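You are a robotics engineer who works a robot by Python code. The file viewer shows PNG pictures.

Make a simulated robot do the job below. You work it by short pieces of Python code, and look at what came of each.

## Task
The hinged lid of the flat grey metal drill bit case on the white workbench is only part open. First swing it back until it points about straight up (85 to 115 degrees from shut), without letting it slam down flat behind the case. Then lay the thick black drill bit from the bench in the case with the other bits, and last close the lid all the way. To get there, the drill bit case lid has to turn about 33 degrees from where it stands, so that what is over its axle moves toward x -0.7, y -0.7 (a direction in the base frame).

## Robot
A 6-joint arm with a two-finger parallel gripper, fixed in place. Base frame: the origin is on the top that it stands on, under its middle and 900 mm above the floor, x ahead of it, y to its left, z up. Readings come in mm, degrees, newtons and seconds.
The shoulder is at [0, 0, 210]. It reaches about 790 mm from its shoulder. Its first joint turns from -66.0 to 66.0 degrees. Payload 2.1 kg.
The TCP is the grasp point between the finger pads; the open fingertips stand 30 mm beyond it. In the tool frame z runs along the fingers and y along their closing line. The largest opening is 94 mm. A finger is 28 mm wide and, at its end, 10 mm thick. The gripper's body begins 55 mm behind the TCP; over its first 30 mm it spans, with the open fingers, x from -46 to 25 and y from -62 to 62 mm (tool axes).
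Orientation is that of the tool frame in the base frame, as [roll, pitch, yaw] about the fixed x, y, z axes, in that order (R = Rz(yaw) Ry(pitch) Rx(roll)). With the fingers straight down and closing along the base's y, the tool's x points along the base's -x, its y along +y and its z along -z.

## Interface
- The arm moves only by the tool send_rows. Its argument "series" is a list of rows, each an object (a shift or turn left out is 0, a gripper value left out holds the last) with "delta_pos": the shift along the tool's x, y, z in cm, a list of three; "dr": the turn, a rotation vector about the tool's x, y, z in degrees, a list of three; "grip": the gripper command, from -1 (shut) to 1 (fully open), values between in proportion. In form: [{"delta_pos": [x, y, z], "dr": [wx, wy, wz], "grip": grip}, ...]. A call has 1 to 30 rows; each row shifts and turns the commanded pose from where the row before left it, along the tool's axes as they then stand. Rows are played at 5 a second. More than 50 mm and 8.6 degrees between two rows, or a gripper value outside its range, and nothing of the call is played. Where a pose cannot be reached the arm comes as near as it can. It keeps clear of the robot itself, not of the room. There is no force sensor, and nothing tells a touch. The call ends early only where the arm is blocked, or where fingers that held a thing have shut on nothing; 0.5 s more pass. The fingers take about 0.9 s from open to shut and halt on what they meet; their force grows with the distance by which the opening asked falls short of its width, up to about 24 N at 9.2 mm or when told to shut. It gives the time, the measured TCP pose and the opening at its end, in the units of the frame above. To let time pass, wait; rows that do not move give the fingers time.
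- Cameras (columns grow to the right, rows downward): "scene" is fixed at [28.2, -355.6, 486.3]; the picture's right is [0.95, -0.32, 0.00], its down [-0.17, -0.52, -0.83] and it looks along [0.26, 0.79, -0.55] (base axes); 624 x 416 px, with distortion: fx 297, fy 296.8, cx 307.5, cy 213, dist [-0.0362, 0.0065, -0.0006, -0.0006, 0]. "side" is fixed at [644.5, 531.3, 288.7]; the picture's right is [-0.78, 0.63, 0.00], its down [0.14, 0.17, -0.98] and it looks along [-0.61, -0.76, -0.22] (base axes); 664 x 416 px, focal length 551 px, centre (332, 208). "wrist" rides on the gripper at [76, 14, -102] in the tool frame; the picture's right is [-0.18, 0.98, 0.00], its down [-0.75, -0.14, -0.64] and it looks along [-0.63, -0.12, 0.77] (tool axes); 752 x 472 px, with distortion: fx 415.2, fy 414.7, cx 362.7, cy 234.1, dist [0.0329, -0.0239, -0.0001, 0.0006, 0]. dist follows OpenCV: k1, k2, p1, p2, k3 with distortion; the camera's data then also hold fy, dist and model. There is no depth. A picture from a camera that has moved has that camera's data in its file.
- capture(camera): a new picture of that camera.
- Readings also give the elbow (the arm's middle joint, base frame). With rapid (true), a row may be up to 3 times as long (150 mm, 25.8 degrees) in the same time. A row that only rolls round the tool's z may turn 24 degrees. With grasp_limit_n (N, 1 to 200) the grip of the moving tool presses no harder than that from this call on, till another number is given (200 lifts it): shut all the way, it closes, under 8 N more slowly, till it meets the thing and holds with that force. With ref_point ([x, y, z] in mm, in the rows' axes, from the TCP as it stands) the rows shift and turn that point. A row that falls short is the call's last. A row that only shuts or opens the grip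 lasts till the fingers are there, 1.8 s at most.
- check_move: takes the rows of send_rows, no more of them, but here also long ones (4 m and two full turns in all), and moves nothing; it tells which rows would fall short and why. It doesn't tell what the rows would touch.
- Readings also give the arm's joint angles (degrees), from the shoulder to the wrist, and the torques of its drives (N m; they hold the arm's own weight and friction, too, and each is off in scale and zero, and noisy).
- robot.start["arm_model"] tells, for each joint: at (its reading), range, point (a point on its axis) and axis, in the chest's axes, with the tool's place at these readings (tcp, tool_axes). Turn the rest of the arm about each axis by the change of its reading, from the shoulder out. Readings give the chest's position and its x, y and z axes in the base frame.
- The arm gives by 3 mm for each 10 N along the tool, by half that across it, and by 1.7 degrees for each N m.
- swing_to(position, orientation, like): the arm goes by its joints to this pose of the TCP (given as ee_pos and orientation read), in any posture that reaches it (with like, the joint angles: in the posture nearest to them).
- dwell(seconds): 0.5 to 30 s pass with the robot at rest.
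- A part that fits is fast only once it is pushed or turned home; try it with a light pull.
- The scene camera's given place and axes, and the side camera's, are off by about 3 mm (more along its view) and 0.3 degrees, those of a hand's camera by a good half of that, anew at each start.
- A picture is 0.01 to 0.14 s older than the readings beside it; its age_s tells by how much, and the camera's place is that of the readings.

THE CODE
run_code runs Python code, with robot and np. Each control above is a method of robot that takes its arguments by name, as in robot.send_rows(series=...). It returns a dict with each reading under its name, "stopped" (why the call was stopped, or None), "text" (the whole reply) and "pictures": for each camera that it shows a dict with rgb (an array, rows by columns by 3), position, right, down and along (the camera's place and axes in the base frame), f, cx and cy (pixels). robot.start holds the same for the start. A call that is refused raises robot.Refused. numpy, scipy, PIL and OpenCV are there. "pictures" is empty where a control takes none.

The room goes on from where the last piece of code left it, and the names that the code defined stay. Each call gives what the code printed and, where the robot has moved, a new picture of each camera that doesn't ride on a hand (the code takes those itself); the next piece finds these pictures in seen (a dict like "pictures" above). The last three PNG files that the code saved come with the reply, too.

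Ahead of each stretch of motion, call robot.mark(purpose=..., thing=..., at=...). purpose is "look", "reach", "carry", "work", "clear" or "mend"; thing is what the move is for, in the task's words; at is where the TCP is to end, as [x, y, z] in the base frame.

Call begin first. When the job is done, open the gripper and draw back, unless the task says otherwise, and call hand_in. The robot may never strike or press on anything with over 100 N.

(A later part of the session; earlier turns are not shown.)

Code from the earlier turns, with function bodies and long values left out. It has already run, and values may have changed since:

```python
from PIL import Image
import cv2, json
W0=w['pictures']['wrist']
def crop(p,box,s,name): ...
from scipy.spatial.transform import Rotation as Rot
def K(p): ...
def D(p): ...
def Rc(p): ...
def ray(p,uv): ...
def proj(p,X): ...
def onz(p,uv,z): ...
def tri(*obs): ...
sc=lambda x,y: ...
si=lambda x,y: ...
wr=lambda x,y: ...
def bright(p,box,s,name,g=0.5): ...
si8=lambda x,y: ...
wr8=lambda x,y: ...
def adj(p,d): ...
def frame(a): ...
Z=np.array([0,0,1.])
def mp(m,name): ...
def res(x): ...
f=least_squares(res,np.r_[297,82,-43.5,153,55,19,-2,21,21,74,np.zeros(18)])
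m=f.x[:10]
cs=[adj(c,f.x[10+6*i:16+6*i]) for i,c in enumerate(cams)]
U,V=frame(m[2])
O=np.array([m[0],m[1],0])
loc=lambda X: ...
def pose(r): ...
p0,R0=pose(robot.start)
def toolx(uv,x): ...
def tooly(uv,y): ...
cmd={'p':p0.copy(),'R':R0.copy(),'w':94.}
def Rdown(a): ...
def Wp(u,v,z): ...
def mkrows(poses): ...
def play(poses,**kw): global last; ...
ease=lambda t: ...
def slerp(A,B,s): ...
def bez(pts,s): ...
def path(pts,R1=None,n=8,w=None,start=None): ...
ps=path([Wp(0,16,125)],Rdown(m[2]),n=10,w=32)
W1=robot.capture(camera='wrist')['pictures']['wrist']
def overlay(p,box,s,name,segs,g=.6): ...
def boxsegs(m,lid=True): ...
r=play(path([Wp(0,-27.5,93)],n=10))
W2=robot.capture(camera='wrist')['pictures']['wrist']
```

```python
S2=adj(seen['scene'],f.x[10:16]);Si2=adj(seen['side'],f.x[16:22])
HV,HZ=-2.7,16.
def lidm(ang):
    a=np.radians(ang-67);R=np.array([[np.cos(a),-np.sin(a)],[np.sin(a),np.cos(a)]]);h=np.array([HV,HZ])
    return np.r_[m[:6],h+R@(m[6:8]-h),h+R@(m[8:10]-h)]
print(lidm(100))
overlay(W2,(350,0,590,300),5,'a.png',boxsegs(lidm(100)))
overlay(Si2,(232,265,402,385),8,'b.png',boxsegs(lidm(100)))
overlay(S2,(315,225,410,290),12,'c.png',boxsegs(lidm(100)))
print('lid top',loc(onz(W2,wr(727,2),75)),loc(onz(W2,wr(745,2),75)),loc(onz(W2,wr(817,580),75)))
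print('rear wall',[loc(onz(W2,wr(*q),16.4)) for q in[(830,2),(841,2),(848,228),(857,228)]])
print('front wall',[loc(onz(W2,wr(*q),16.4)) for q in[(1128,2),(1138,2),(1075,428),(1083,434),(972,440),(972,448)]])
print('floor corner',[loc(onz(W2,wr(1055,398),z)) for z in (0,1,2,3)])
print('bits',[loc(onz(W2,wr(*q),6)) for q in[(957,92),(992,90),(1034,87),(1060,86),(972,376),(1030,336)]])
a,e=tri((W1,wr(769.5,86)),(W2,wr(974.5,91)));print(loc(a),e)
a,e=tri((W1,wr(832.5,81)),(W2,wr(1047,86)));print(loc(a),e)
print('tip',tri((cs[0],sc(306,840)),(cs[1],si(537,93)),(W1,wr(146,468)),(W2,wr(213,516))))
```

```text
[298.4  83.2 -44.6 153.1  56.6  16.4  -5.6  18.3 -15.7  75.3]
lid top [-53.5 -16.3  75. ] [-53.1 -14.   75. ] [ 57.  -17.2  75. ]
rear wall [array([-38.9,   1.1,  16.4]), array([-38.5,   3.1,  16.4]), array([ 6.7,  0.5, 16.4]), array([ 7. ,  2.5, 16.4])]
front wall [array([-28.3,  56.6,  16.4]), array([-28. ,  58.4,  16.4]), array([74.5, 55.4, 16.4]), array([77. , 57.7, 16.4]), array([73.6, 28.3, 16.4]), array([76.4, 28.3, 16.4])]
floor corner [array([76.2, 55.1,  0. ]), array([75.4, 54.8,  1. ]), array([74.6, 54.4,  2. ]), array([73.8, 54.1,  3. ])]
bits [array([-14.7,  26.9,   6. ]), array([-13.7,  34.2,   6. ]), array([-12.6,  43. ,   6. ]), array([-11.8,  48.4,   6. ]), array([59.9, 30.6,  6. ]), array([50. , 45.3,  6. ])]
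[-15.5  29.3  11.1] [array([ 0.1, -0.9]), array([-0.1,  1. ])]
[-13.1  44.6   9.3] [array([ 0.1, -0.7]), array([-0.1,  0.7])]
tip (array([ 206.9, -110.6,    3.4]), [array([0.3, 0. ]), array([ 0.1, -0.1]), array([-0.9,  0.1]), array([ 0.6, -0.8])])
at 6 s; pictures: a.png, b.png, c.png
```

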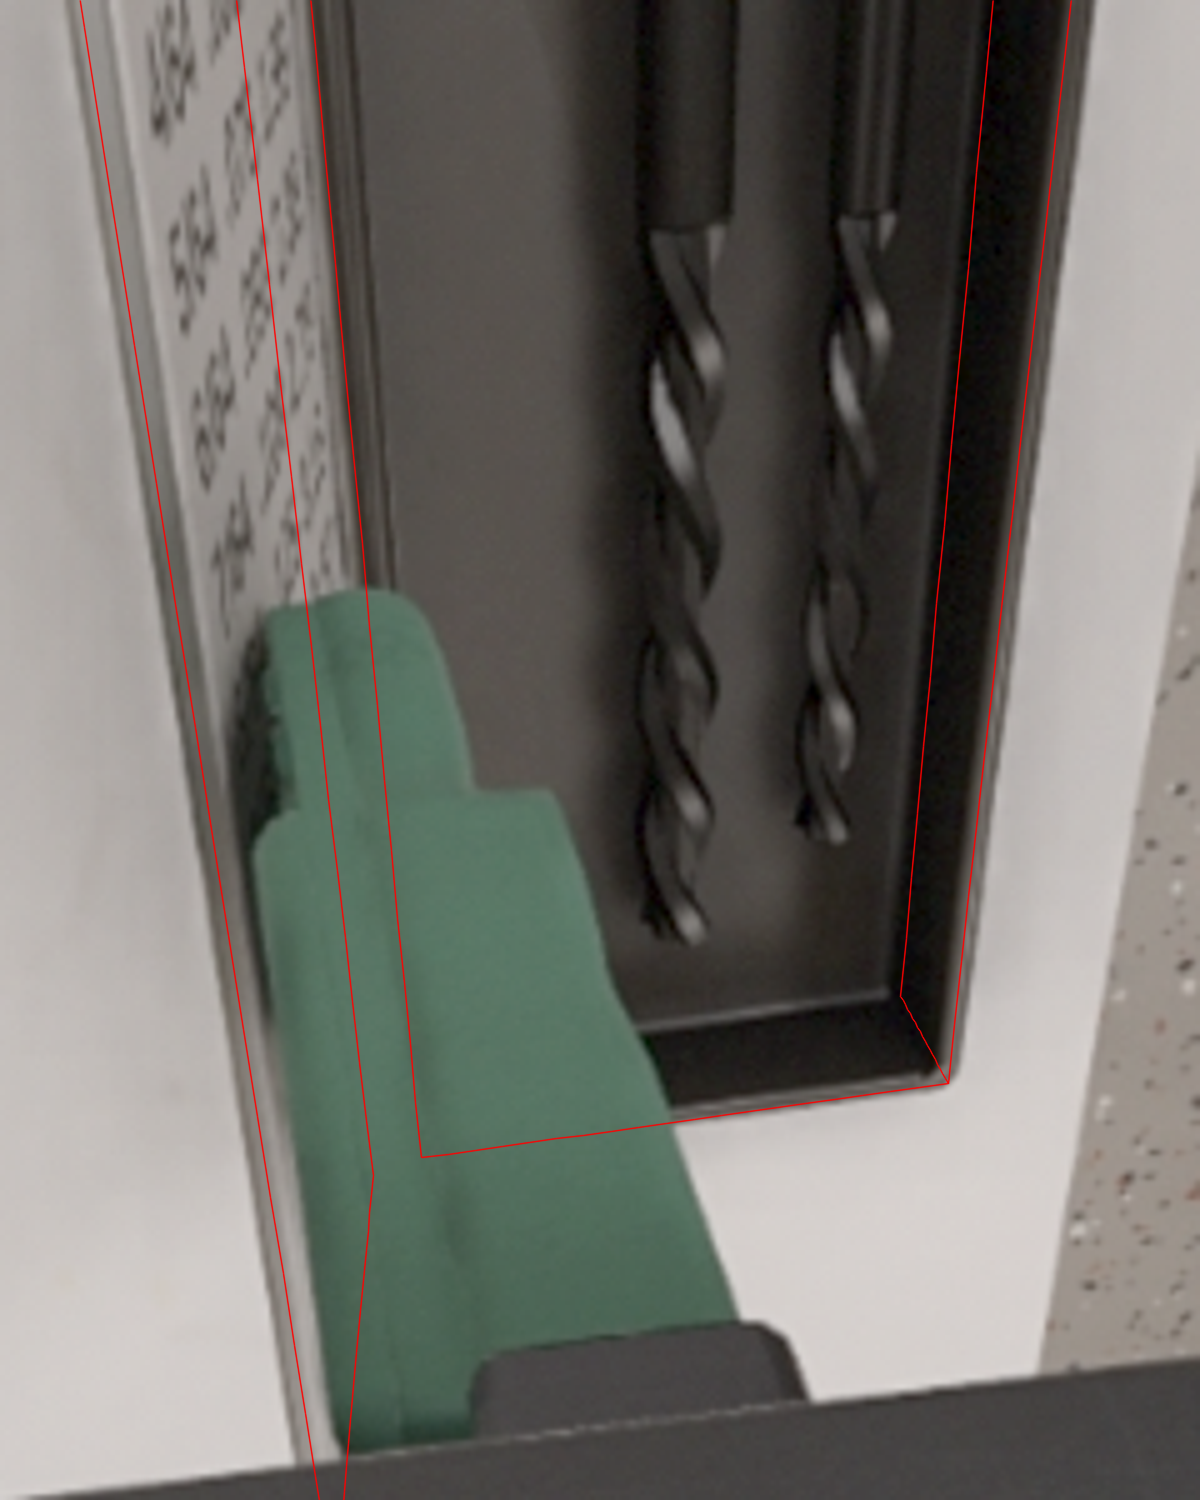

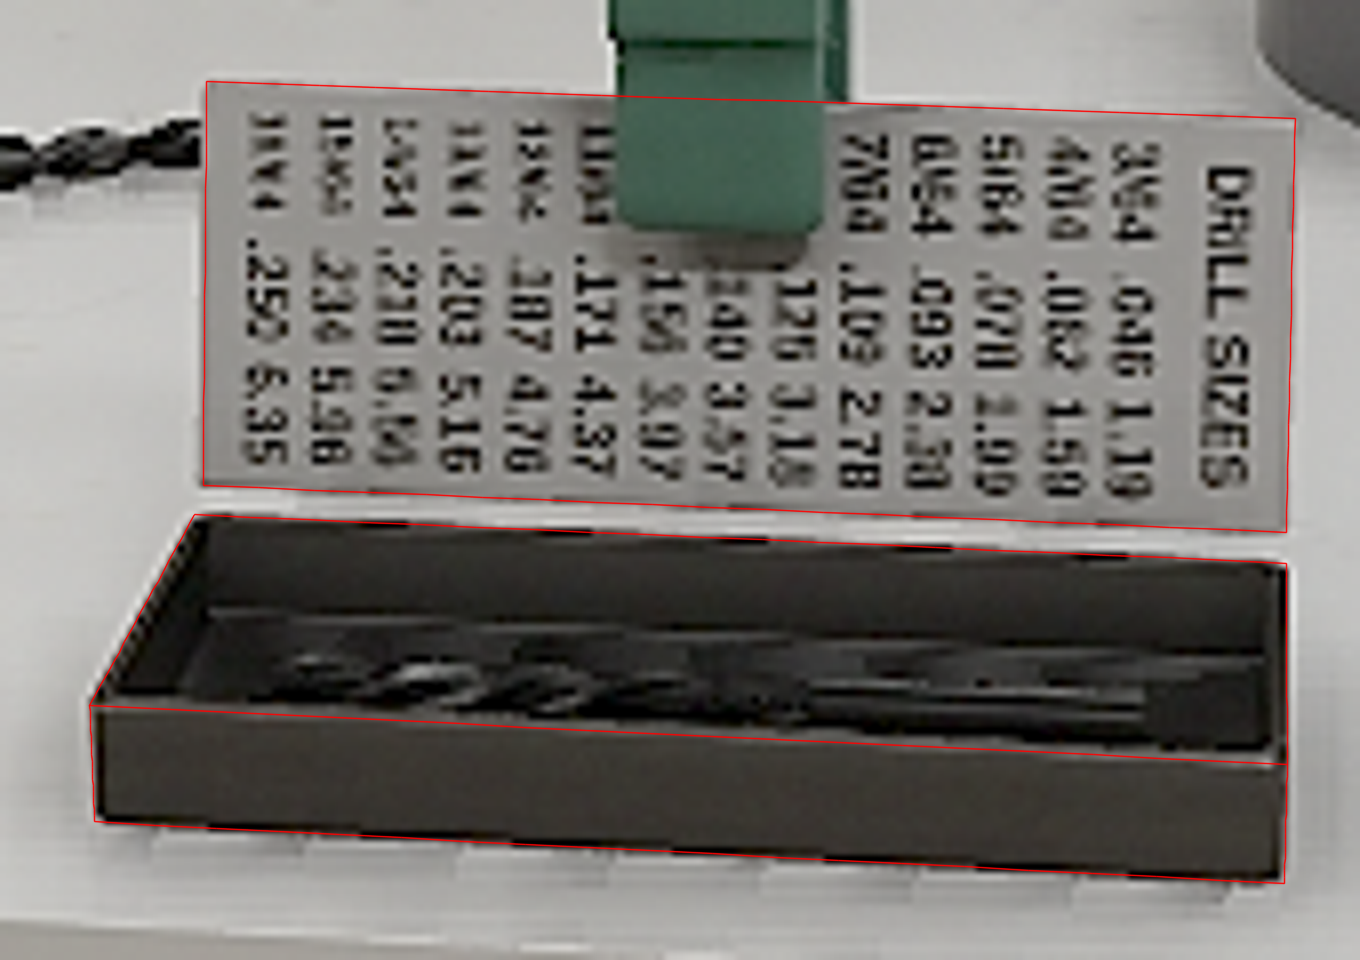

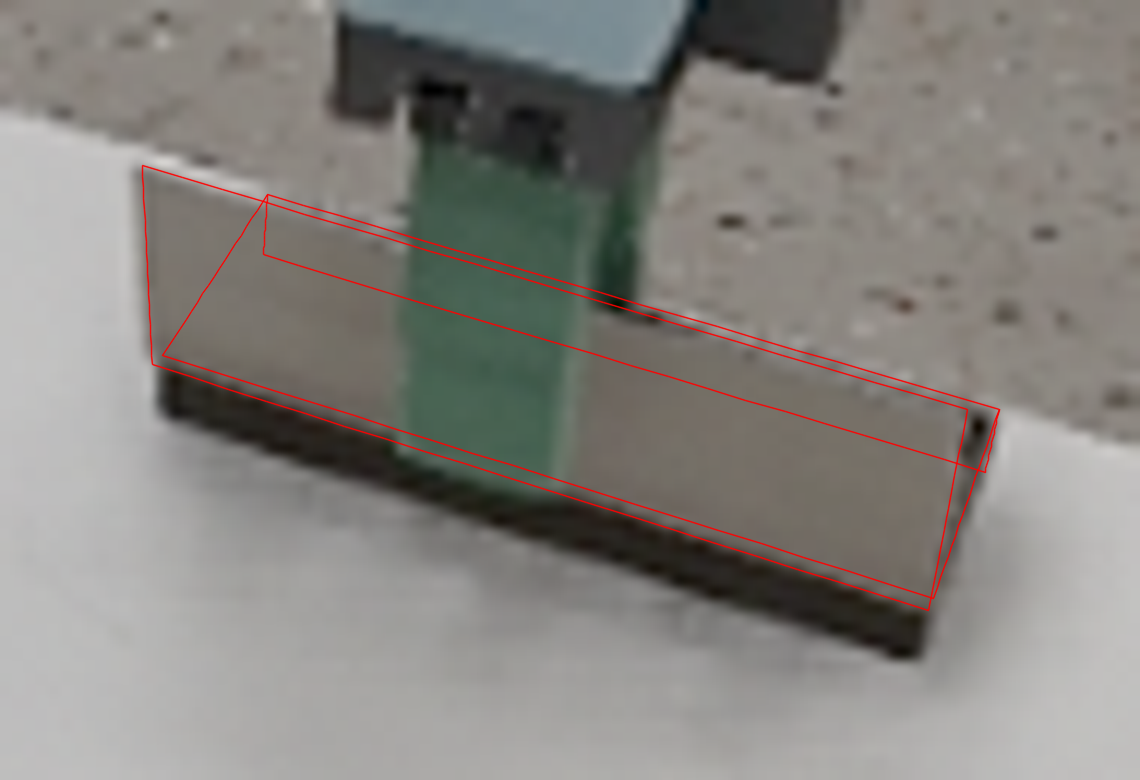

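```python
bt=np.array([207,-110.5,4.5]);bs=np.array([332.8,-159.8,4.5]);bd=(bs-bt)/np.linalg.norm(bs-bt);ba=np.degrees(np.arctan2(bd[1],bd[0]))
g=(bt+bs)/2+8*bd;g[2]=0;print(g,ba)
ps=path([Wp(0,-25,135),Wp(0,-25,165),g+Z*140,g+Z*75],Rdown(ba),n=14)
L=np.array([loc(q[0]) for q in ps]);print(L[:8])
assert all((l[1]>-29.5) or l[2]>113 or l[1]<-70 for l in L)
c=robot.check_move(series=mkrows(ps))['text'];print(c);assert 'every row' in c
robot.mark(purpose='reach',thing='thick black drill bit',at=[float(a) for a in g+Z*32])
r=play(ps)
W3=robot.capture(camera='wrist')['pictures']['wrist']
overlay(W3,(0,0,752,472),2,'a.png',[(bt,bs)])
```

```text
[ 277.3 -138.1    0. ] -21.39981013208223
[[  0.  -27.4  95.1]
 [  0.1 -27.1 101.1]
 [  0.7 -27.3 110.3]
 [  3.2 -29.5 121. ]
 [ 10.  -36.2 131.3]
 [ 23.4 -49.9 138.6]
 [ 43.9 -71.2 141.1]
 [ 69.4 -98.  137.6]]
every row is in reach
t 9.0 stopped None pos [ 277.8 -136.9   73.2] loc [ 139.8 -171.2   73.2] err [ 0.5  1.2 -1.8] [-0.2 -0.2 -0. ] w 31.8 [26.2, 10.0, 0.0, 138.3, -0.1, 89.8, -4.7] [-1.39, -6.12, 0.39, -5.23, -0.07, 0.06, 0.02]
at 9 s; pictures: scene, side, a.png
```

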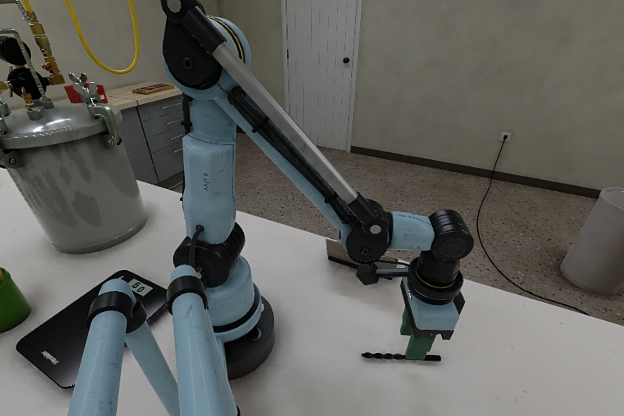

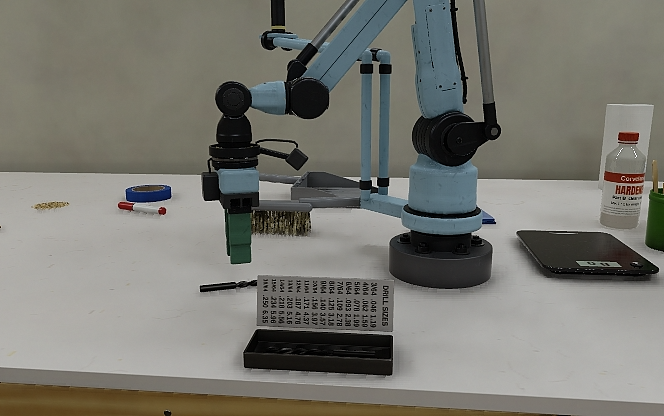

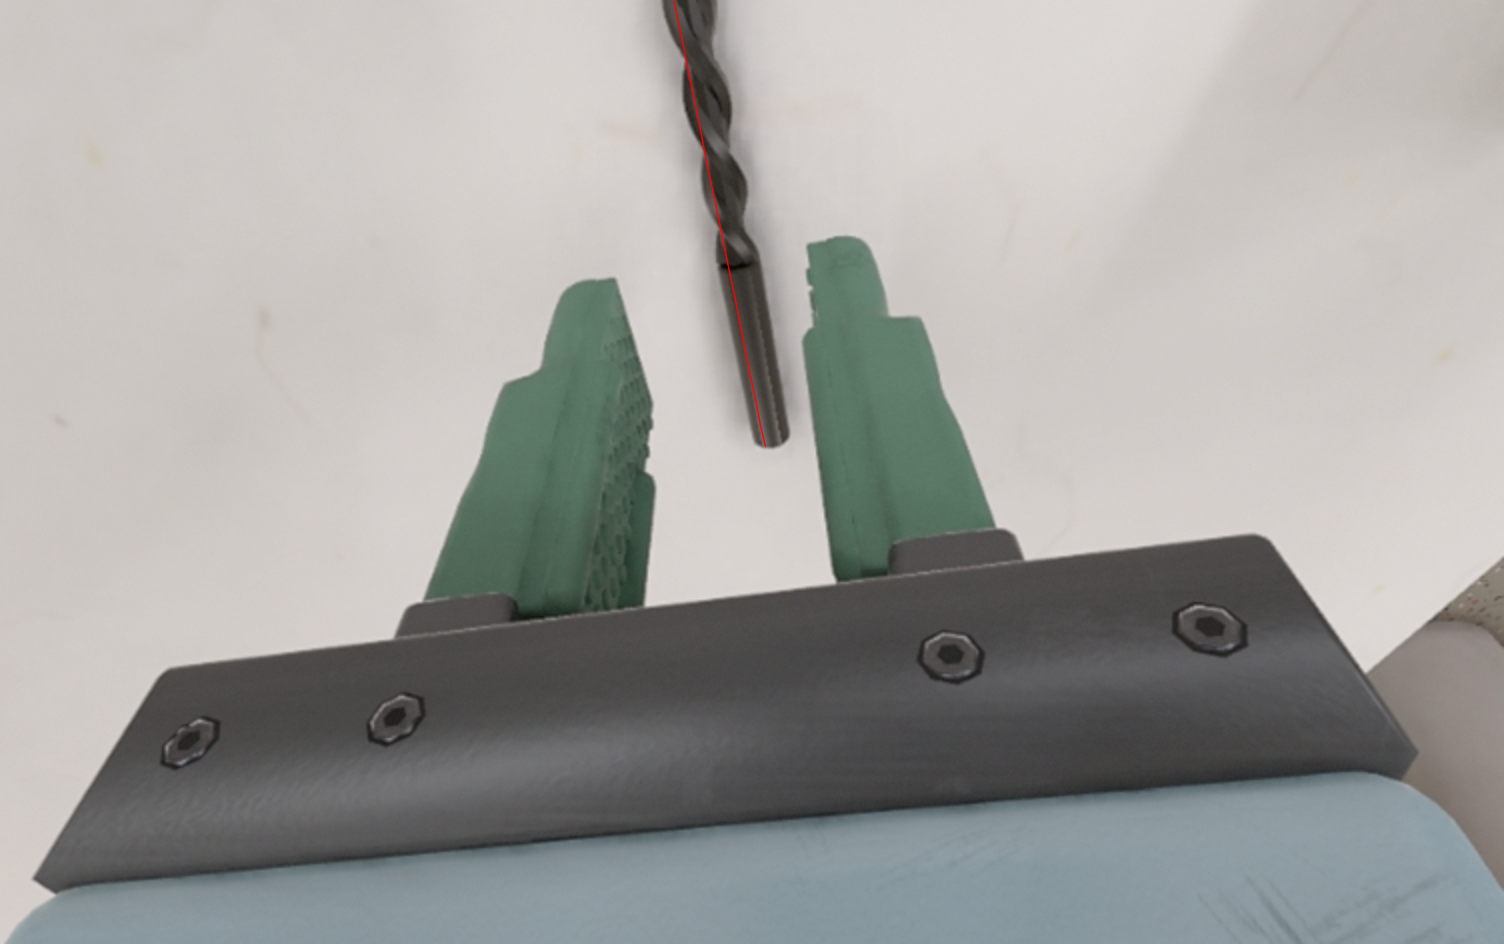

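```python
e=[onz(W3,wr(*q),4.7) for q in[(719,268),(762,262),(754,440),(790,434),(683,95),(732,100),(663,8),(717,8),(772,446)]]
print(np.array(e)); print('dia',np.linalg.norm(e[0]-e[1]),np.linalg.norm(e[2]-e[3]))
c=np.array([(e[i]+e[i+1])/2 for i in (0,2,4,6)]);k=np.polyfit(c[:,0],c[:,1],1);print(np.degrees(np.arctan(k[0])),np.polyval(k,277.8),c)
p3,R3=pose(last)
def fsegs(p,R,w,zt=30):
    out=[]
    for s in(-1,1):
        c=[p+R@np.array([x,s*(w/2+t),zt]) for x,t in((14,0),(14,10),(-14,10),(-14,0))]
        out+=[(c[i],c[(i+1)%4]) for i in range(4)]
    return out
S3=adj(seen['scene'],f.x[10:16]);Si3=adj(seen['side'],f.x[16:22])
overlay(Si3,(190,220,290,300),12,'a.png',fsegs(p3,R3,31.8)+[(e[8],c[3])])
overlay(S3,(355,310,455,375),12,'b.png',fsegs(p3,R3,31.8)+[(e[8],c[3])])
print(tri((W0,(20+33.3-.5,15.5-.5)),(W3,wr(739,266)),(cs[1],si(254,123))))
print(tri((W0,(20+47.2-.5,72.0-.5)),(W3,wr(772,441)),(cs[1],si(76,144)),(cs[0],sc(786,860))))
```

```text
[[ 283.3 -142.6    4.7]
 [ 287.2 -133.7    4.7]
 [ 329.5 -161.1    4.7]
 [ 332.7 -152.2    4.7]
 [ 248.9 -128.9    4.7]
 [ 254.7 -121.3    4.7]
 [ 234.5 -123.6    4.7]
 [ 239.8 -115.2    4.7]
 [ 333.7 -158.1    4.7]]
dia 9.688425187620384 9.542985191290652
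-21.616762774353933 -135.3931900915246 [[ 285.3 -138.1    4.7]
 [ 331.1 -156.6    4.7]
 [ 251.8 -125.1    4.7]
 [ 237.2 -119.4    4.7]]
(array([ 285.8, -138.8,    4. ]), [array([-0.2,  0.4]), array([-0. ,  0.4]), array([0.3, 0.2])])
(array([ 333.2, -159. ,    2.7]), [array([-0.4,  0.4]), array([-2. ,  0.2]), array([-0.8,  0.4]), array([-1. , -0.7])])
at 9 s; pictures: a.png, b.png
```

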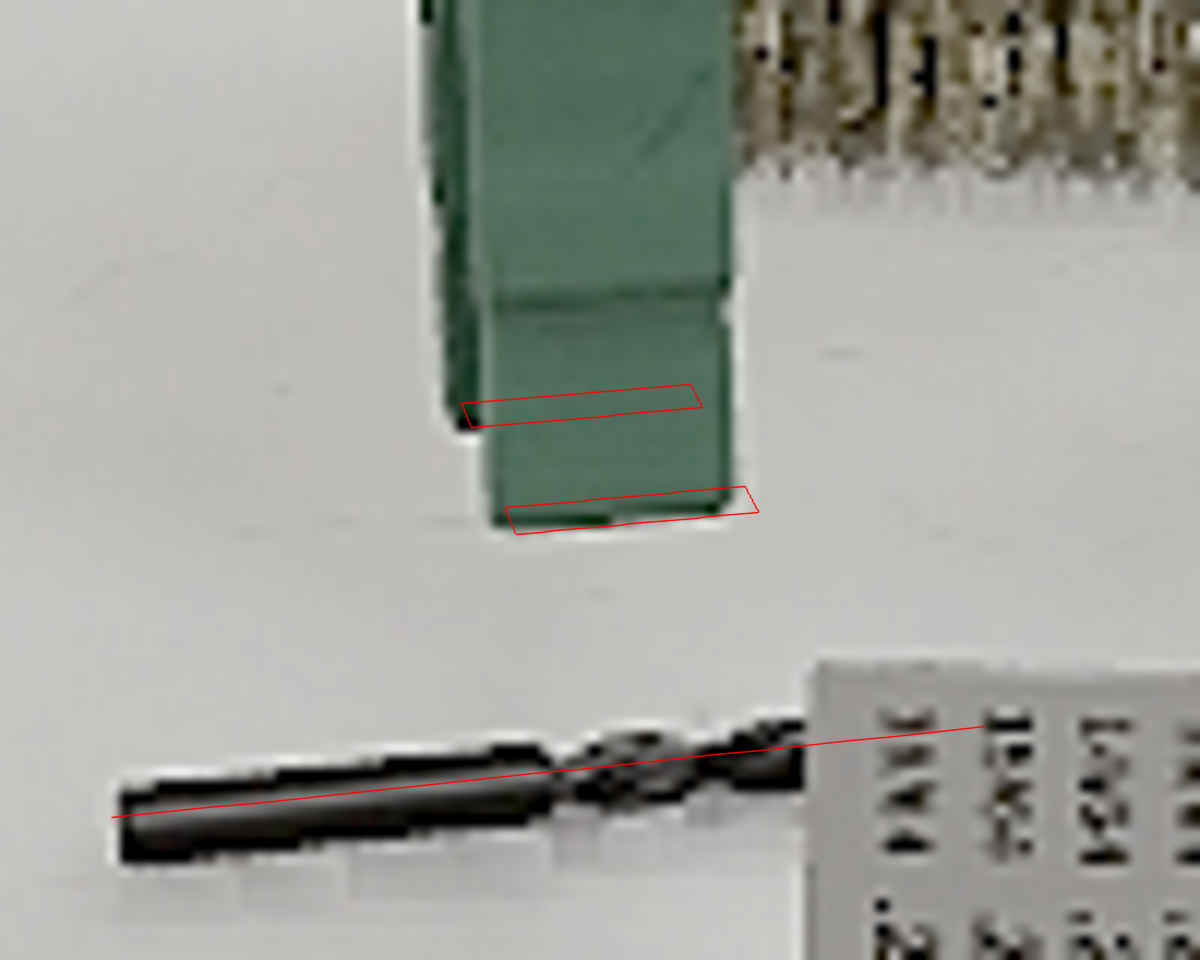

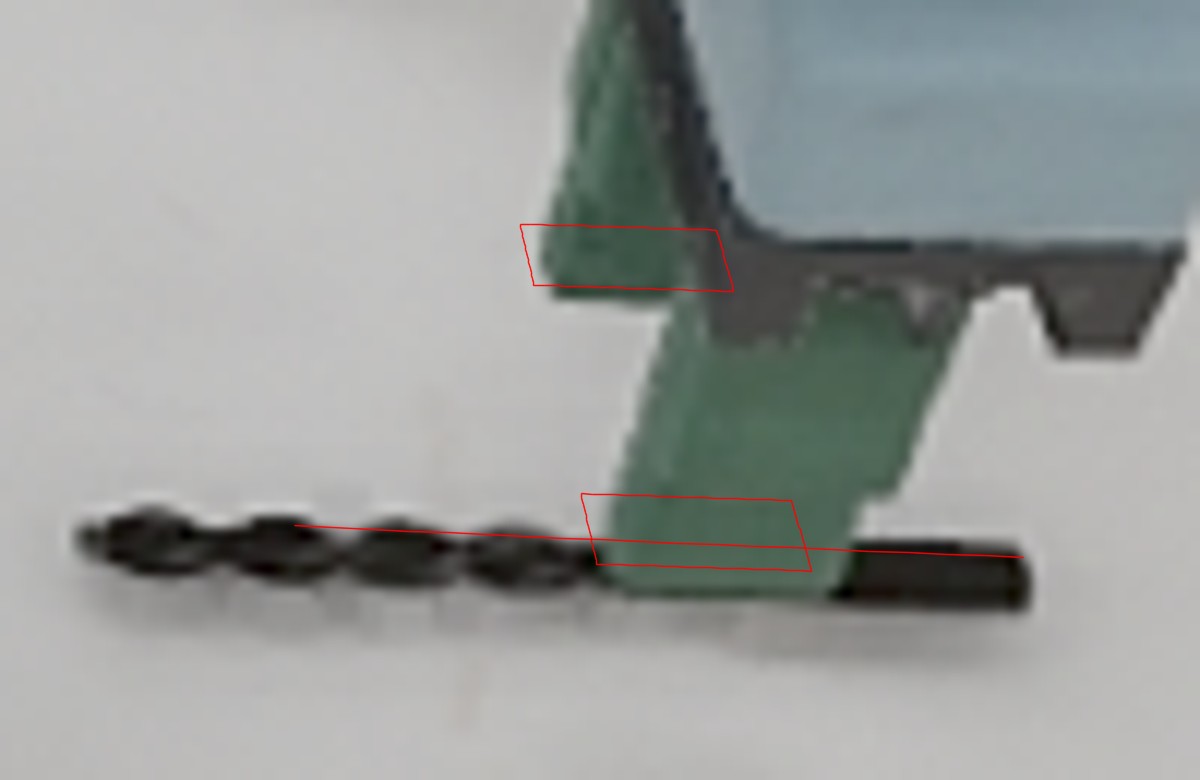

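```python
g=np.array([278.5,-135.9,33.2]);ba=-21.6
robot.mark(purpose='reach',thing='thick black drill bit',at=[278.5,-135.9,32.0])
r=play(path([g],Rdown(ba),n=6,w=24))
p,R=pose(r)
if 30.5<p[2]<32.4 and r['stopped'] is None:
    r=play([(cmd['p'],cmd['R'],0)],grasp_limit_n=15)
W4=robot.capture(camera='wrist')['pictures']['wrist']
overlay(W4,(0,0,752,472),2,'a.png',[])
```

```text
t 10.7 stopped None pos [ 279.1 -135.2   30.9] loc [ 139.6 -169.1   30.9] err [ 0.6  0.7 -2.3] [-0.2 -0.2  0.2] w 23.7 [25.8, 20.1, 0.0, 150.5, -0.1, 89.8, -4.3] [-0.82, -6.68, 0.27, -4.08, 0.0, 0.08, -0.02]
t 12.0 stopped None pos [ 279.  -135.2   30.8] loc [ 139.5 -169.1   30.8] err [ 0.5  0.7 -2.4] [-0.2 -0.2  0.2] w 8.8 [25.8, 20.1, 0.0, 150.5, -0.1, 89.8, -4.3] [-0.8, -6.53, 0.22, -4.32, -0.02, 0.1, 0.0]
at 12 s; pictures: scene, side, a.png
```

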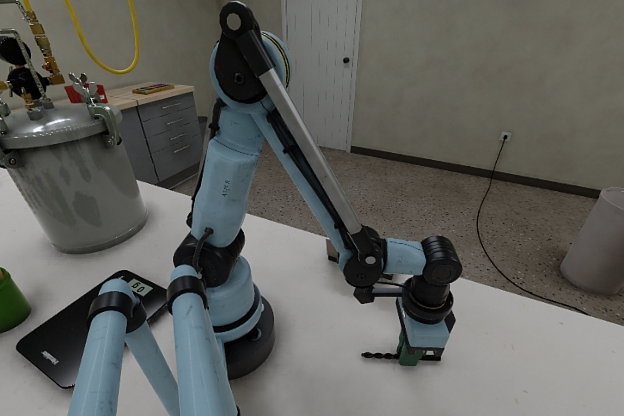

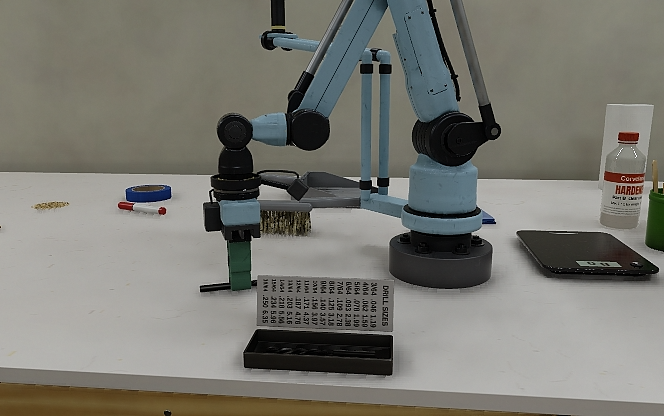

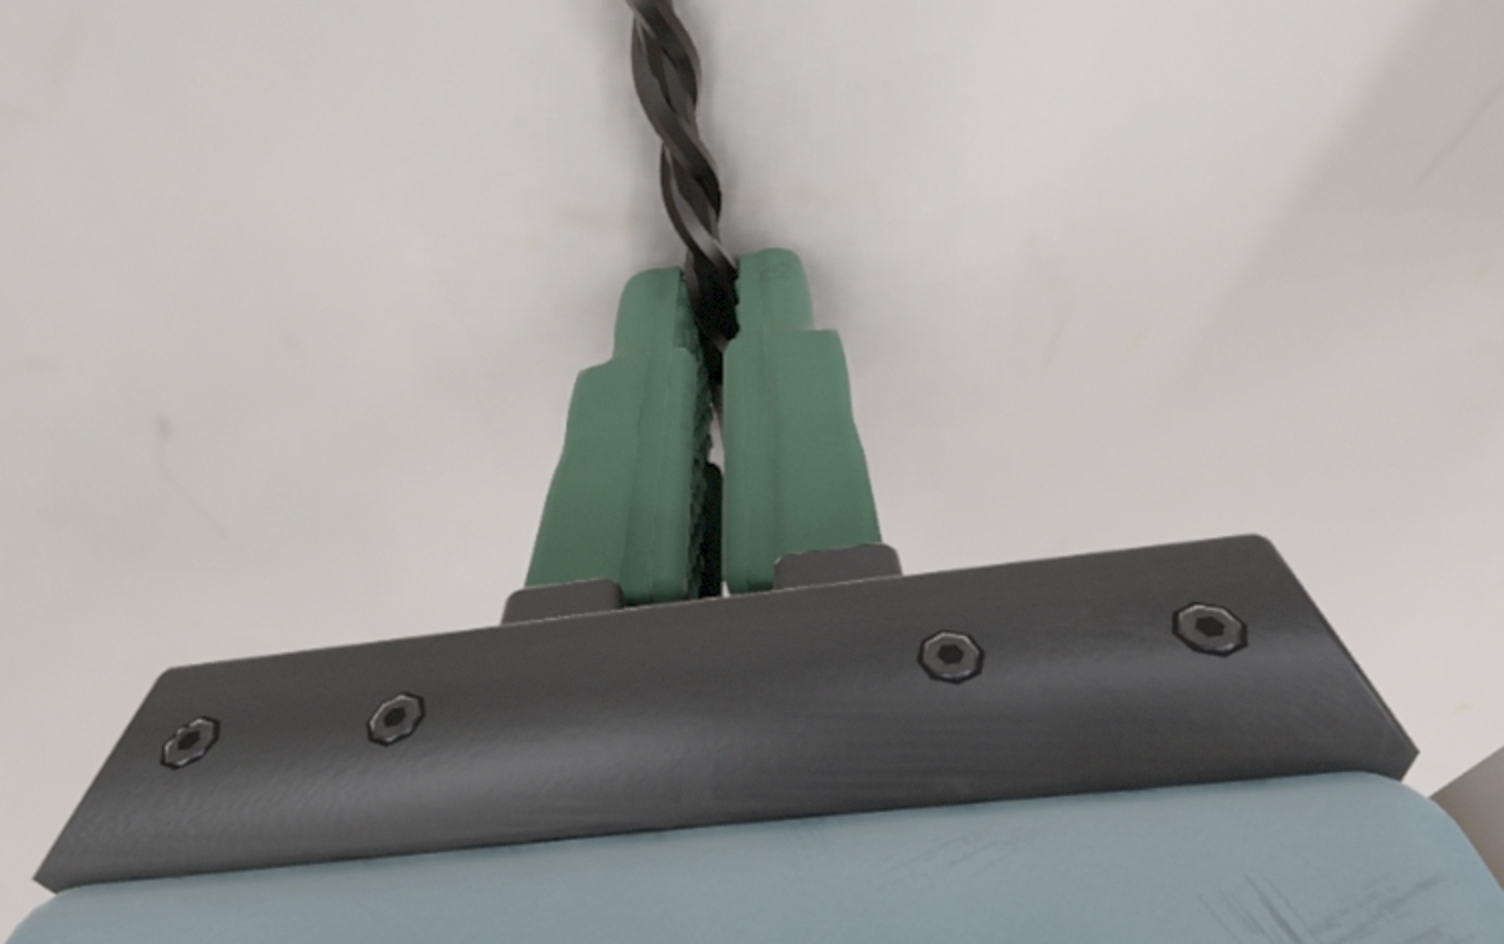

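```python
def toolpts(w,bit=False):
    P=[]
    for s in(-1,1):
        for x in(-14,14):
            for z in np.linspace(-55,30,35):
                for t in(0,5,10 if z>1 else 16): P.append((x,s*(w/2+t),z))
    for x in(-46,0,25):
        for y in np.linspace(-62,62,25):P.append((x,y,-55))
    if bit:
        for x in np.linspace(-59,77,30):
            for y,z in((0,31),(-4.8,26),(4.8,26)):P.append((x,y,z))
    return np.array(P,float)
def liddist(p,R,T,ang):
    X=p+T@R.T-O;L=np.c_[X@U,X@V,X[:,2]];mm=lidm(ang);a,b=mm[6:8],mm[8:10]
    t=np.clip((L[:,1:]-a)@(b-a)/((b-a)@(b-a)),0,1);d=np.linalg.norm(L[:,1:]-a-t[:,None]*(b-a),axis=1)
    return np.hypot(d,np.maximum(0,abs(L[:,0])-77)).min()
ca=-44.9
ps=path([cmd['p']+Z*110,Wp(25,-20,200),Wp(9,28,180),Wp(9,21,72)],Rdown(ca),n=20)
T=toolpts(9,True)
print(np.array([np.r_[loc(q[0]),liddist(q[0],q[1],T,100)] for q in ps]))
assert min(liddist(q[0],q[1],T,100) for q in ps)>11
c=robot.check_move(series=mkrows(ps))['text'];print(c);assert 'every row' in c
robot.mark(purpose='carry',thing='thick black drill bit',at=[float(a) for a in Wp(9,20,41)])
r=play(ps)
W5=robot.capture(camera='wrist')['pictures']['wrist']
overlay(W5,(0,0,752,472),2,'a.png',boxsegs(lidm(100)))
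Si5=adj(robot.capture(camera='side')['pictures']['side'],f.x[16:22])
p,R=pose(last)
overlay(Si5,(232,265,402,385),8,'b.png',boxsegs(lidm(100))+fsegs(p,R,8.8)+[(p+R@[-58.5,0,26],p+R@[76.5,0,26])])
```

```text
[[ 139.6 -170.    35.9  105.7]
 [ 139.2 -169.5   43.8  106.6]
 [ 137.7 -167.5   56.2  107.7]
 [ 134.1 -162.6   72.2  108.9]
 [ 127.4 -153.7   90.5  110.3]
 [ 117.4 -140.   109.5  112.7]
 [ 104.1 -121.8  127.7   98. ]
 [  88.5  -99.9  143.4   79.6]
 [  71.9  -76.1  155.3   66.3]
 [  55.8  -52.3  162.4   60.4]
 [  41.5  -30.5  164.    58.5]
 [  29.9  -12.2  160.3   54. ]
 [  21.2    1.9  151.6   46.3]
 [  15.4   11.6  139.    35.8]
 [  12.    17.6  124.1   26. ]
 [  10.1   20.5  108.5   21.5]
 [   9.3   21.5   94.    20.1]
 [   9.1   21.5   82.3   18. ]
 [   9.    21.2   74.6   15.9]
 [   9.    21.    72.    15.3]]
every row is in reach
t 16.4 stopped None pos [320.2  92.3  71.2] loc [ 9.1 21.8 71.2] err [ 0.6  0.5 -0.8] [-0.1  0.  -0.2] w 8.7 [-16.1, 15.0, 0.0, 137.6, -0.2, 90.0, 61.1] [-0.44, -6.98, 0.23, -5.23, -0.01, 0.05, -0.06]
at 16 s; pictures: scene, side, a.png, b.png
```

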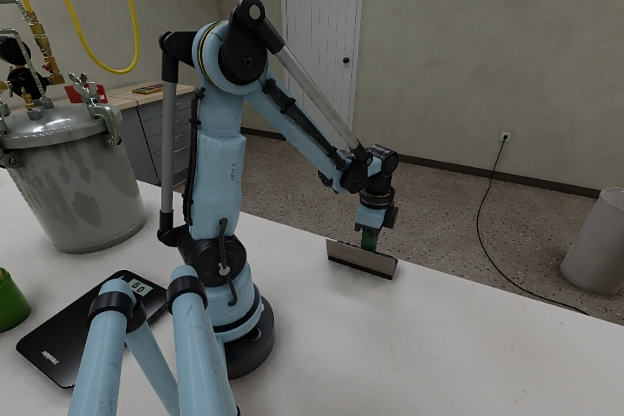

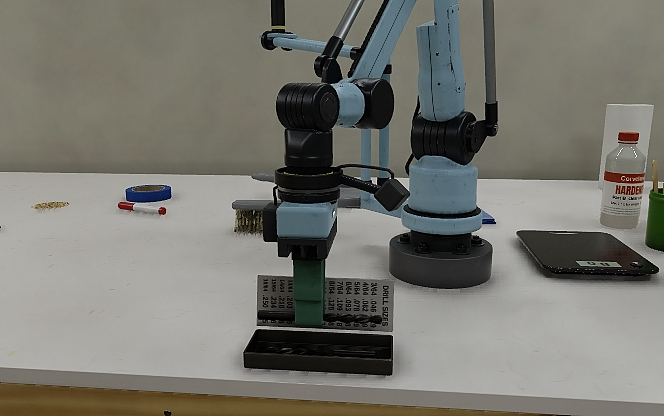

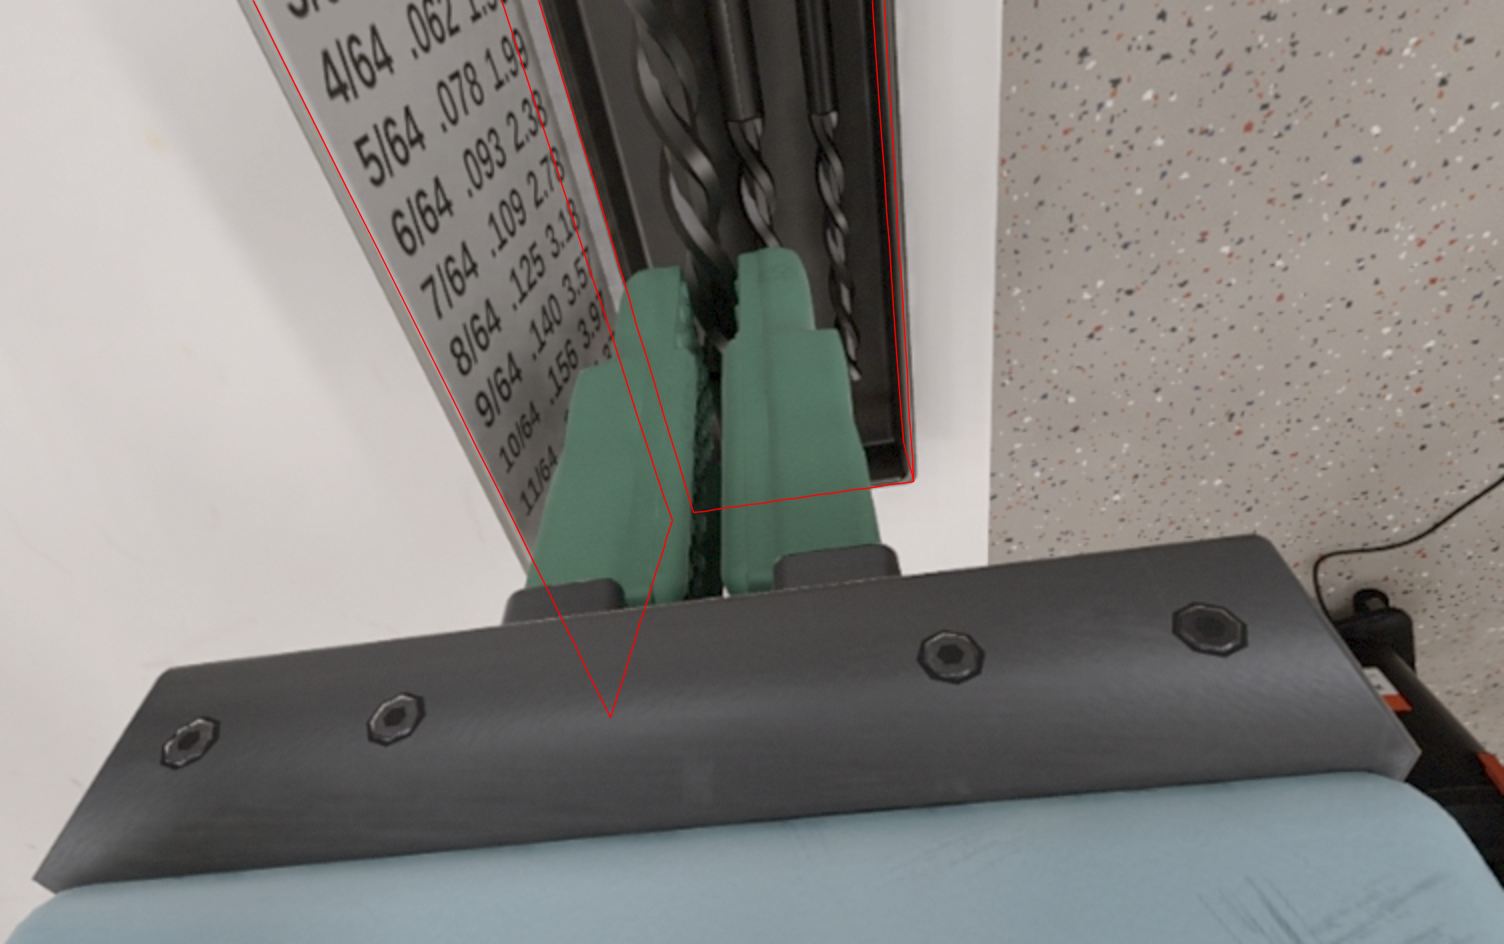

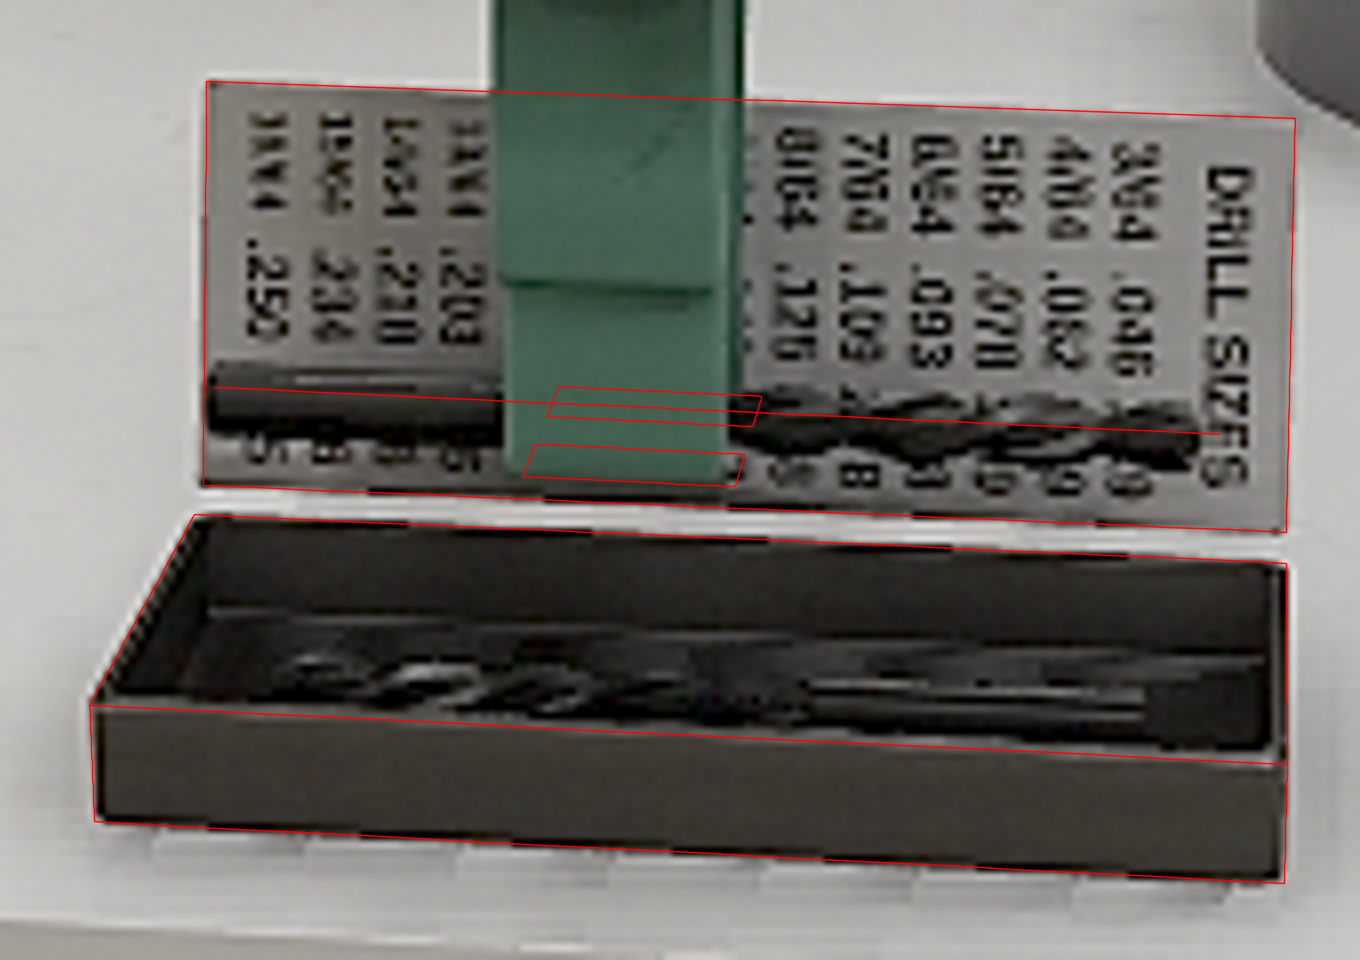

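```python
bright(W5,(250,0,460,160),7,'a.png',.45)
bright(W2,(400,0,580,140),8,'b.png',.45)
print('bits',[loc(onz(W5,wr(*q),6)) for q in[(724,124),(762,119),(809,115),(837,112)]])
a,e=tri((W5,wr(743,121)),(W2,wr(974.5,91)),(W1,wr(769.5,86)));print(loc(a),e)
a,e=tri((W5,wr(823,113)),(W1,wr(832.5,81)),(W2,wr(1047,86)));print(loc(a),e)
a,e=tri((W5,wr(893,441)),(W2,wr(1055,398)));print('floor corner',loc(a),e)
print('rear wall',[loc(onz(W5,wr(*q),z)) for q,z in[((541,2),16.4),((553,2),16.4),((573,2),2),((649,262),2)]])
print('held',[loc(onz(W5,wr(*q),45.2)) for q in[(634,50),(700,70),(662,170),(720,195)]])
```

```text
bits [array([-14.1,  25.9,   6. ]), array([-13.6,  33.4,   6. ]), array([-12.6,  42.4,   6. ]), array([-12.1,  47.8,   6. ])]
[-15.1  29.6   9.7] [array([-0.5,  0.2]), array([-0.2,  0.9]), array([ 0.6, -0.9])]
[-13.   44.8   8.5] [array([-0.3,  0.7]), array([ 0.4, -0.9]), array([-0.2,  0.4])]
floor corner [72.6 53.6  4.5] [array([0. , 0.1]), array([-0. , -0.1])]
rear wall [array([-42.4,   0.3,  16.4]), array([-42. ,   2.3,  16.4]), array([-39.1,   2.7,   2. ]), array([13.1,  3.6,  2. ])]
held [array([-38.6,  17.8,  45.2]), array([-34.3,  26.4,  45.2]), array([-21.4,  17.6,  45.2]), array([-15.8,  25.7,  45.2])]
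at 16 s; pictures: a.png, b.png
```

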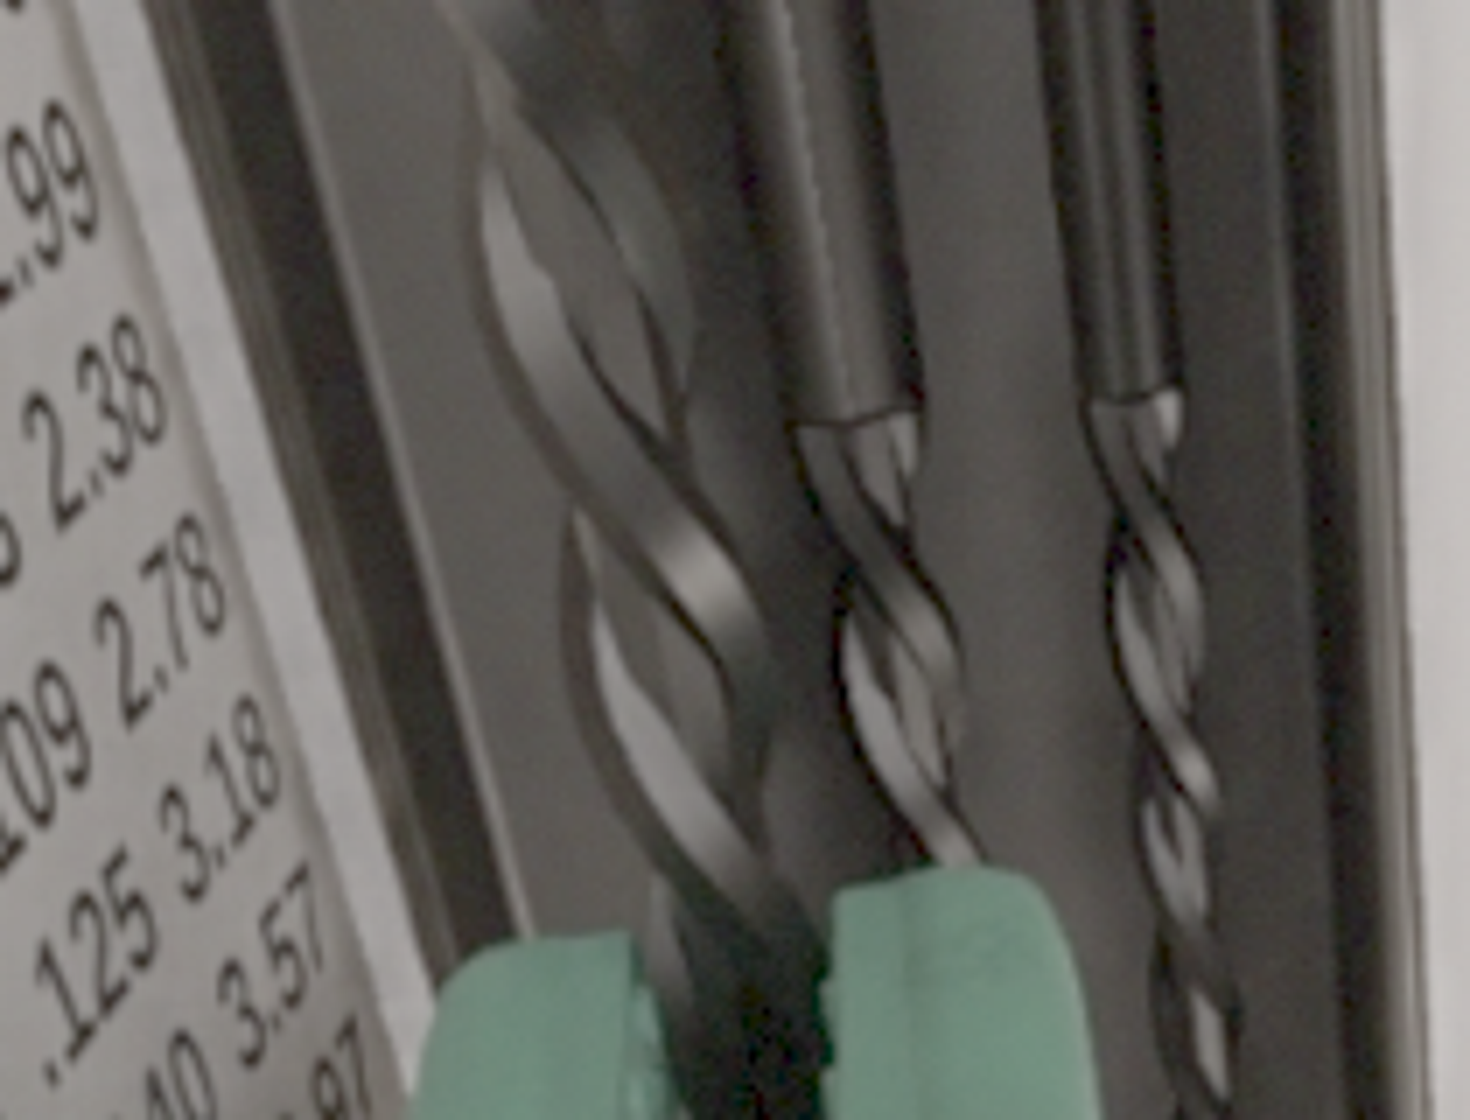

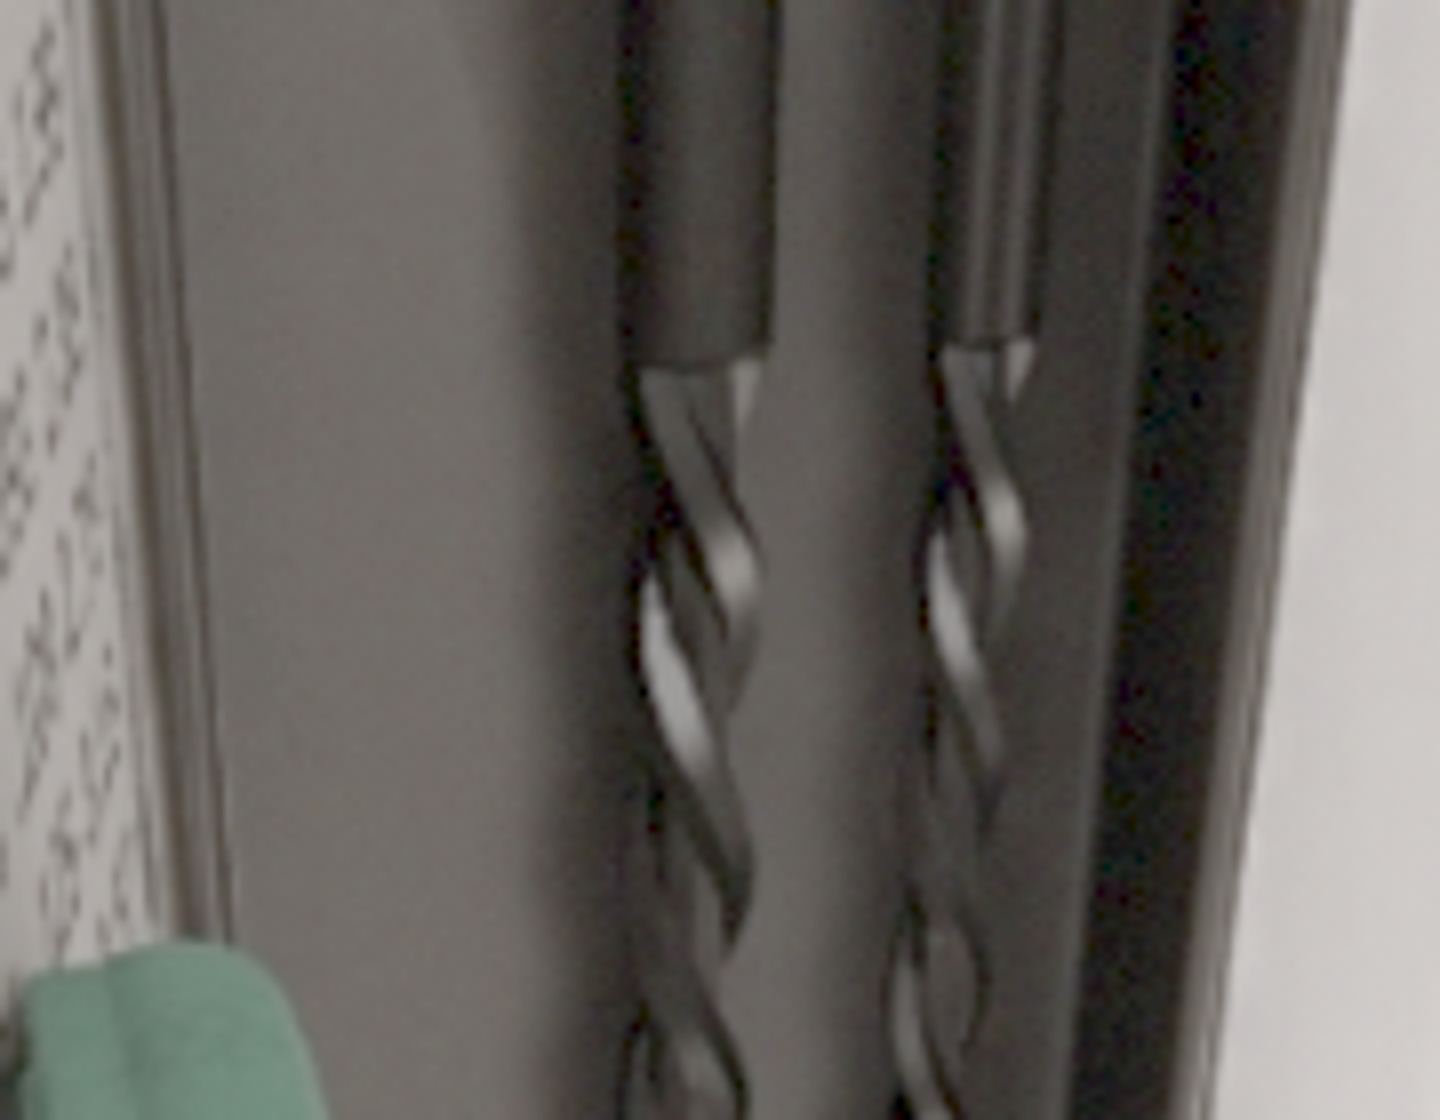

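```python
robot.mark(purpose='carry',thing='thick black drill bit',at=[float(a) for a in Wp(7.5,20,41.3)])
r=play(path([Wp(7.5,19.4,55),Wp(7.5,19.4,42.8)],n=6))
W6=robot.capture(camera='wrist')['pictures']['wrist']
overlay(W6,(230,0,490,200),6,'a.png',[],.45)
Si6=adj(robot.capture(camera='side')['pictures']['side'],f.x[16:22])
overlay(Si6,(232,265,402,385),8,'b.png',[],.5)
```

```text
t 17.8 stopped None pos [318.5  92.2  41.6] loc [ 8.  20.5 41.6] err [ 1.1  0.5 -1.2] [ 0.  -0.  -0.1] w 8.7 [-16.2, 20.9, 0.0, 145.4, -0.2, 90.0, 61.1] [-0.51, -7.21, 0.26, -4.69, 0.0, 0.05, -0.05]
at 18 s; pictures: scene, side, a.png, b.png
```

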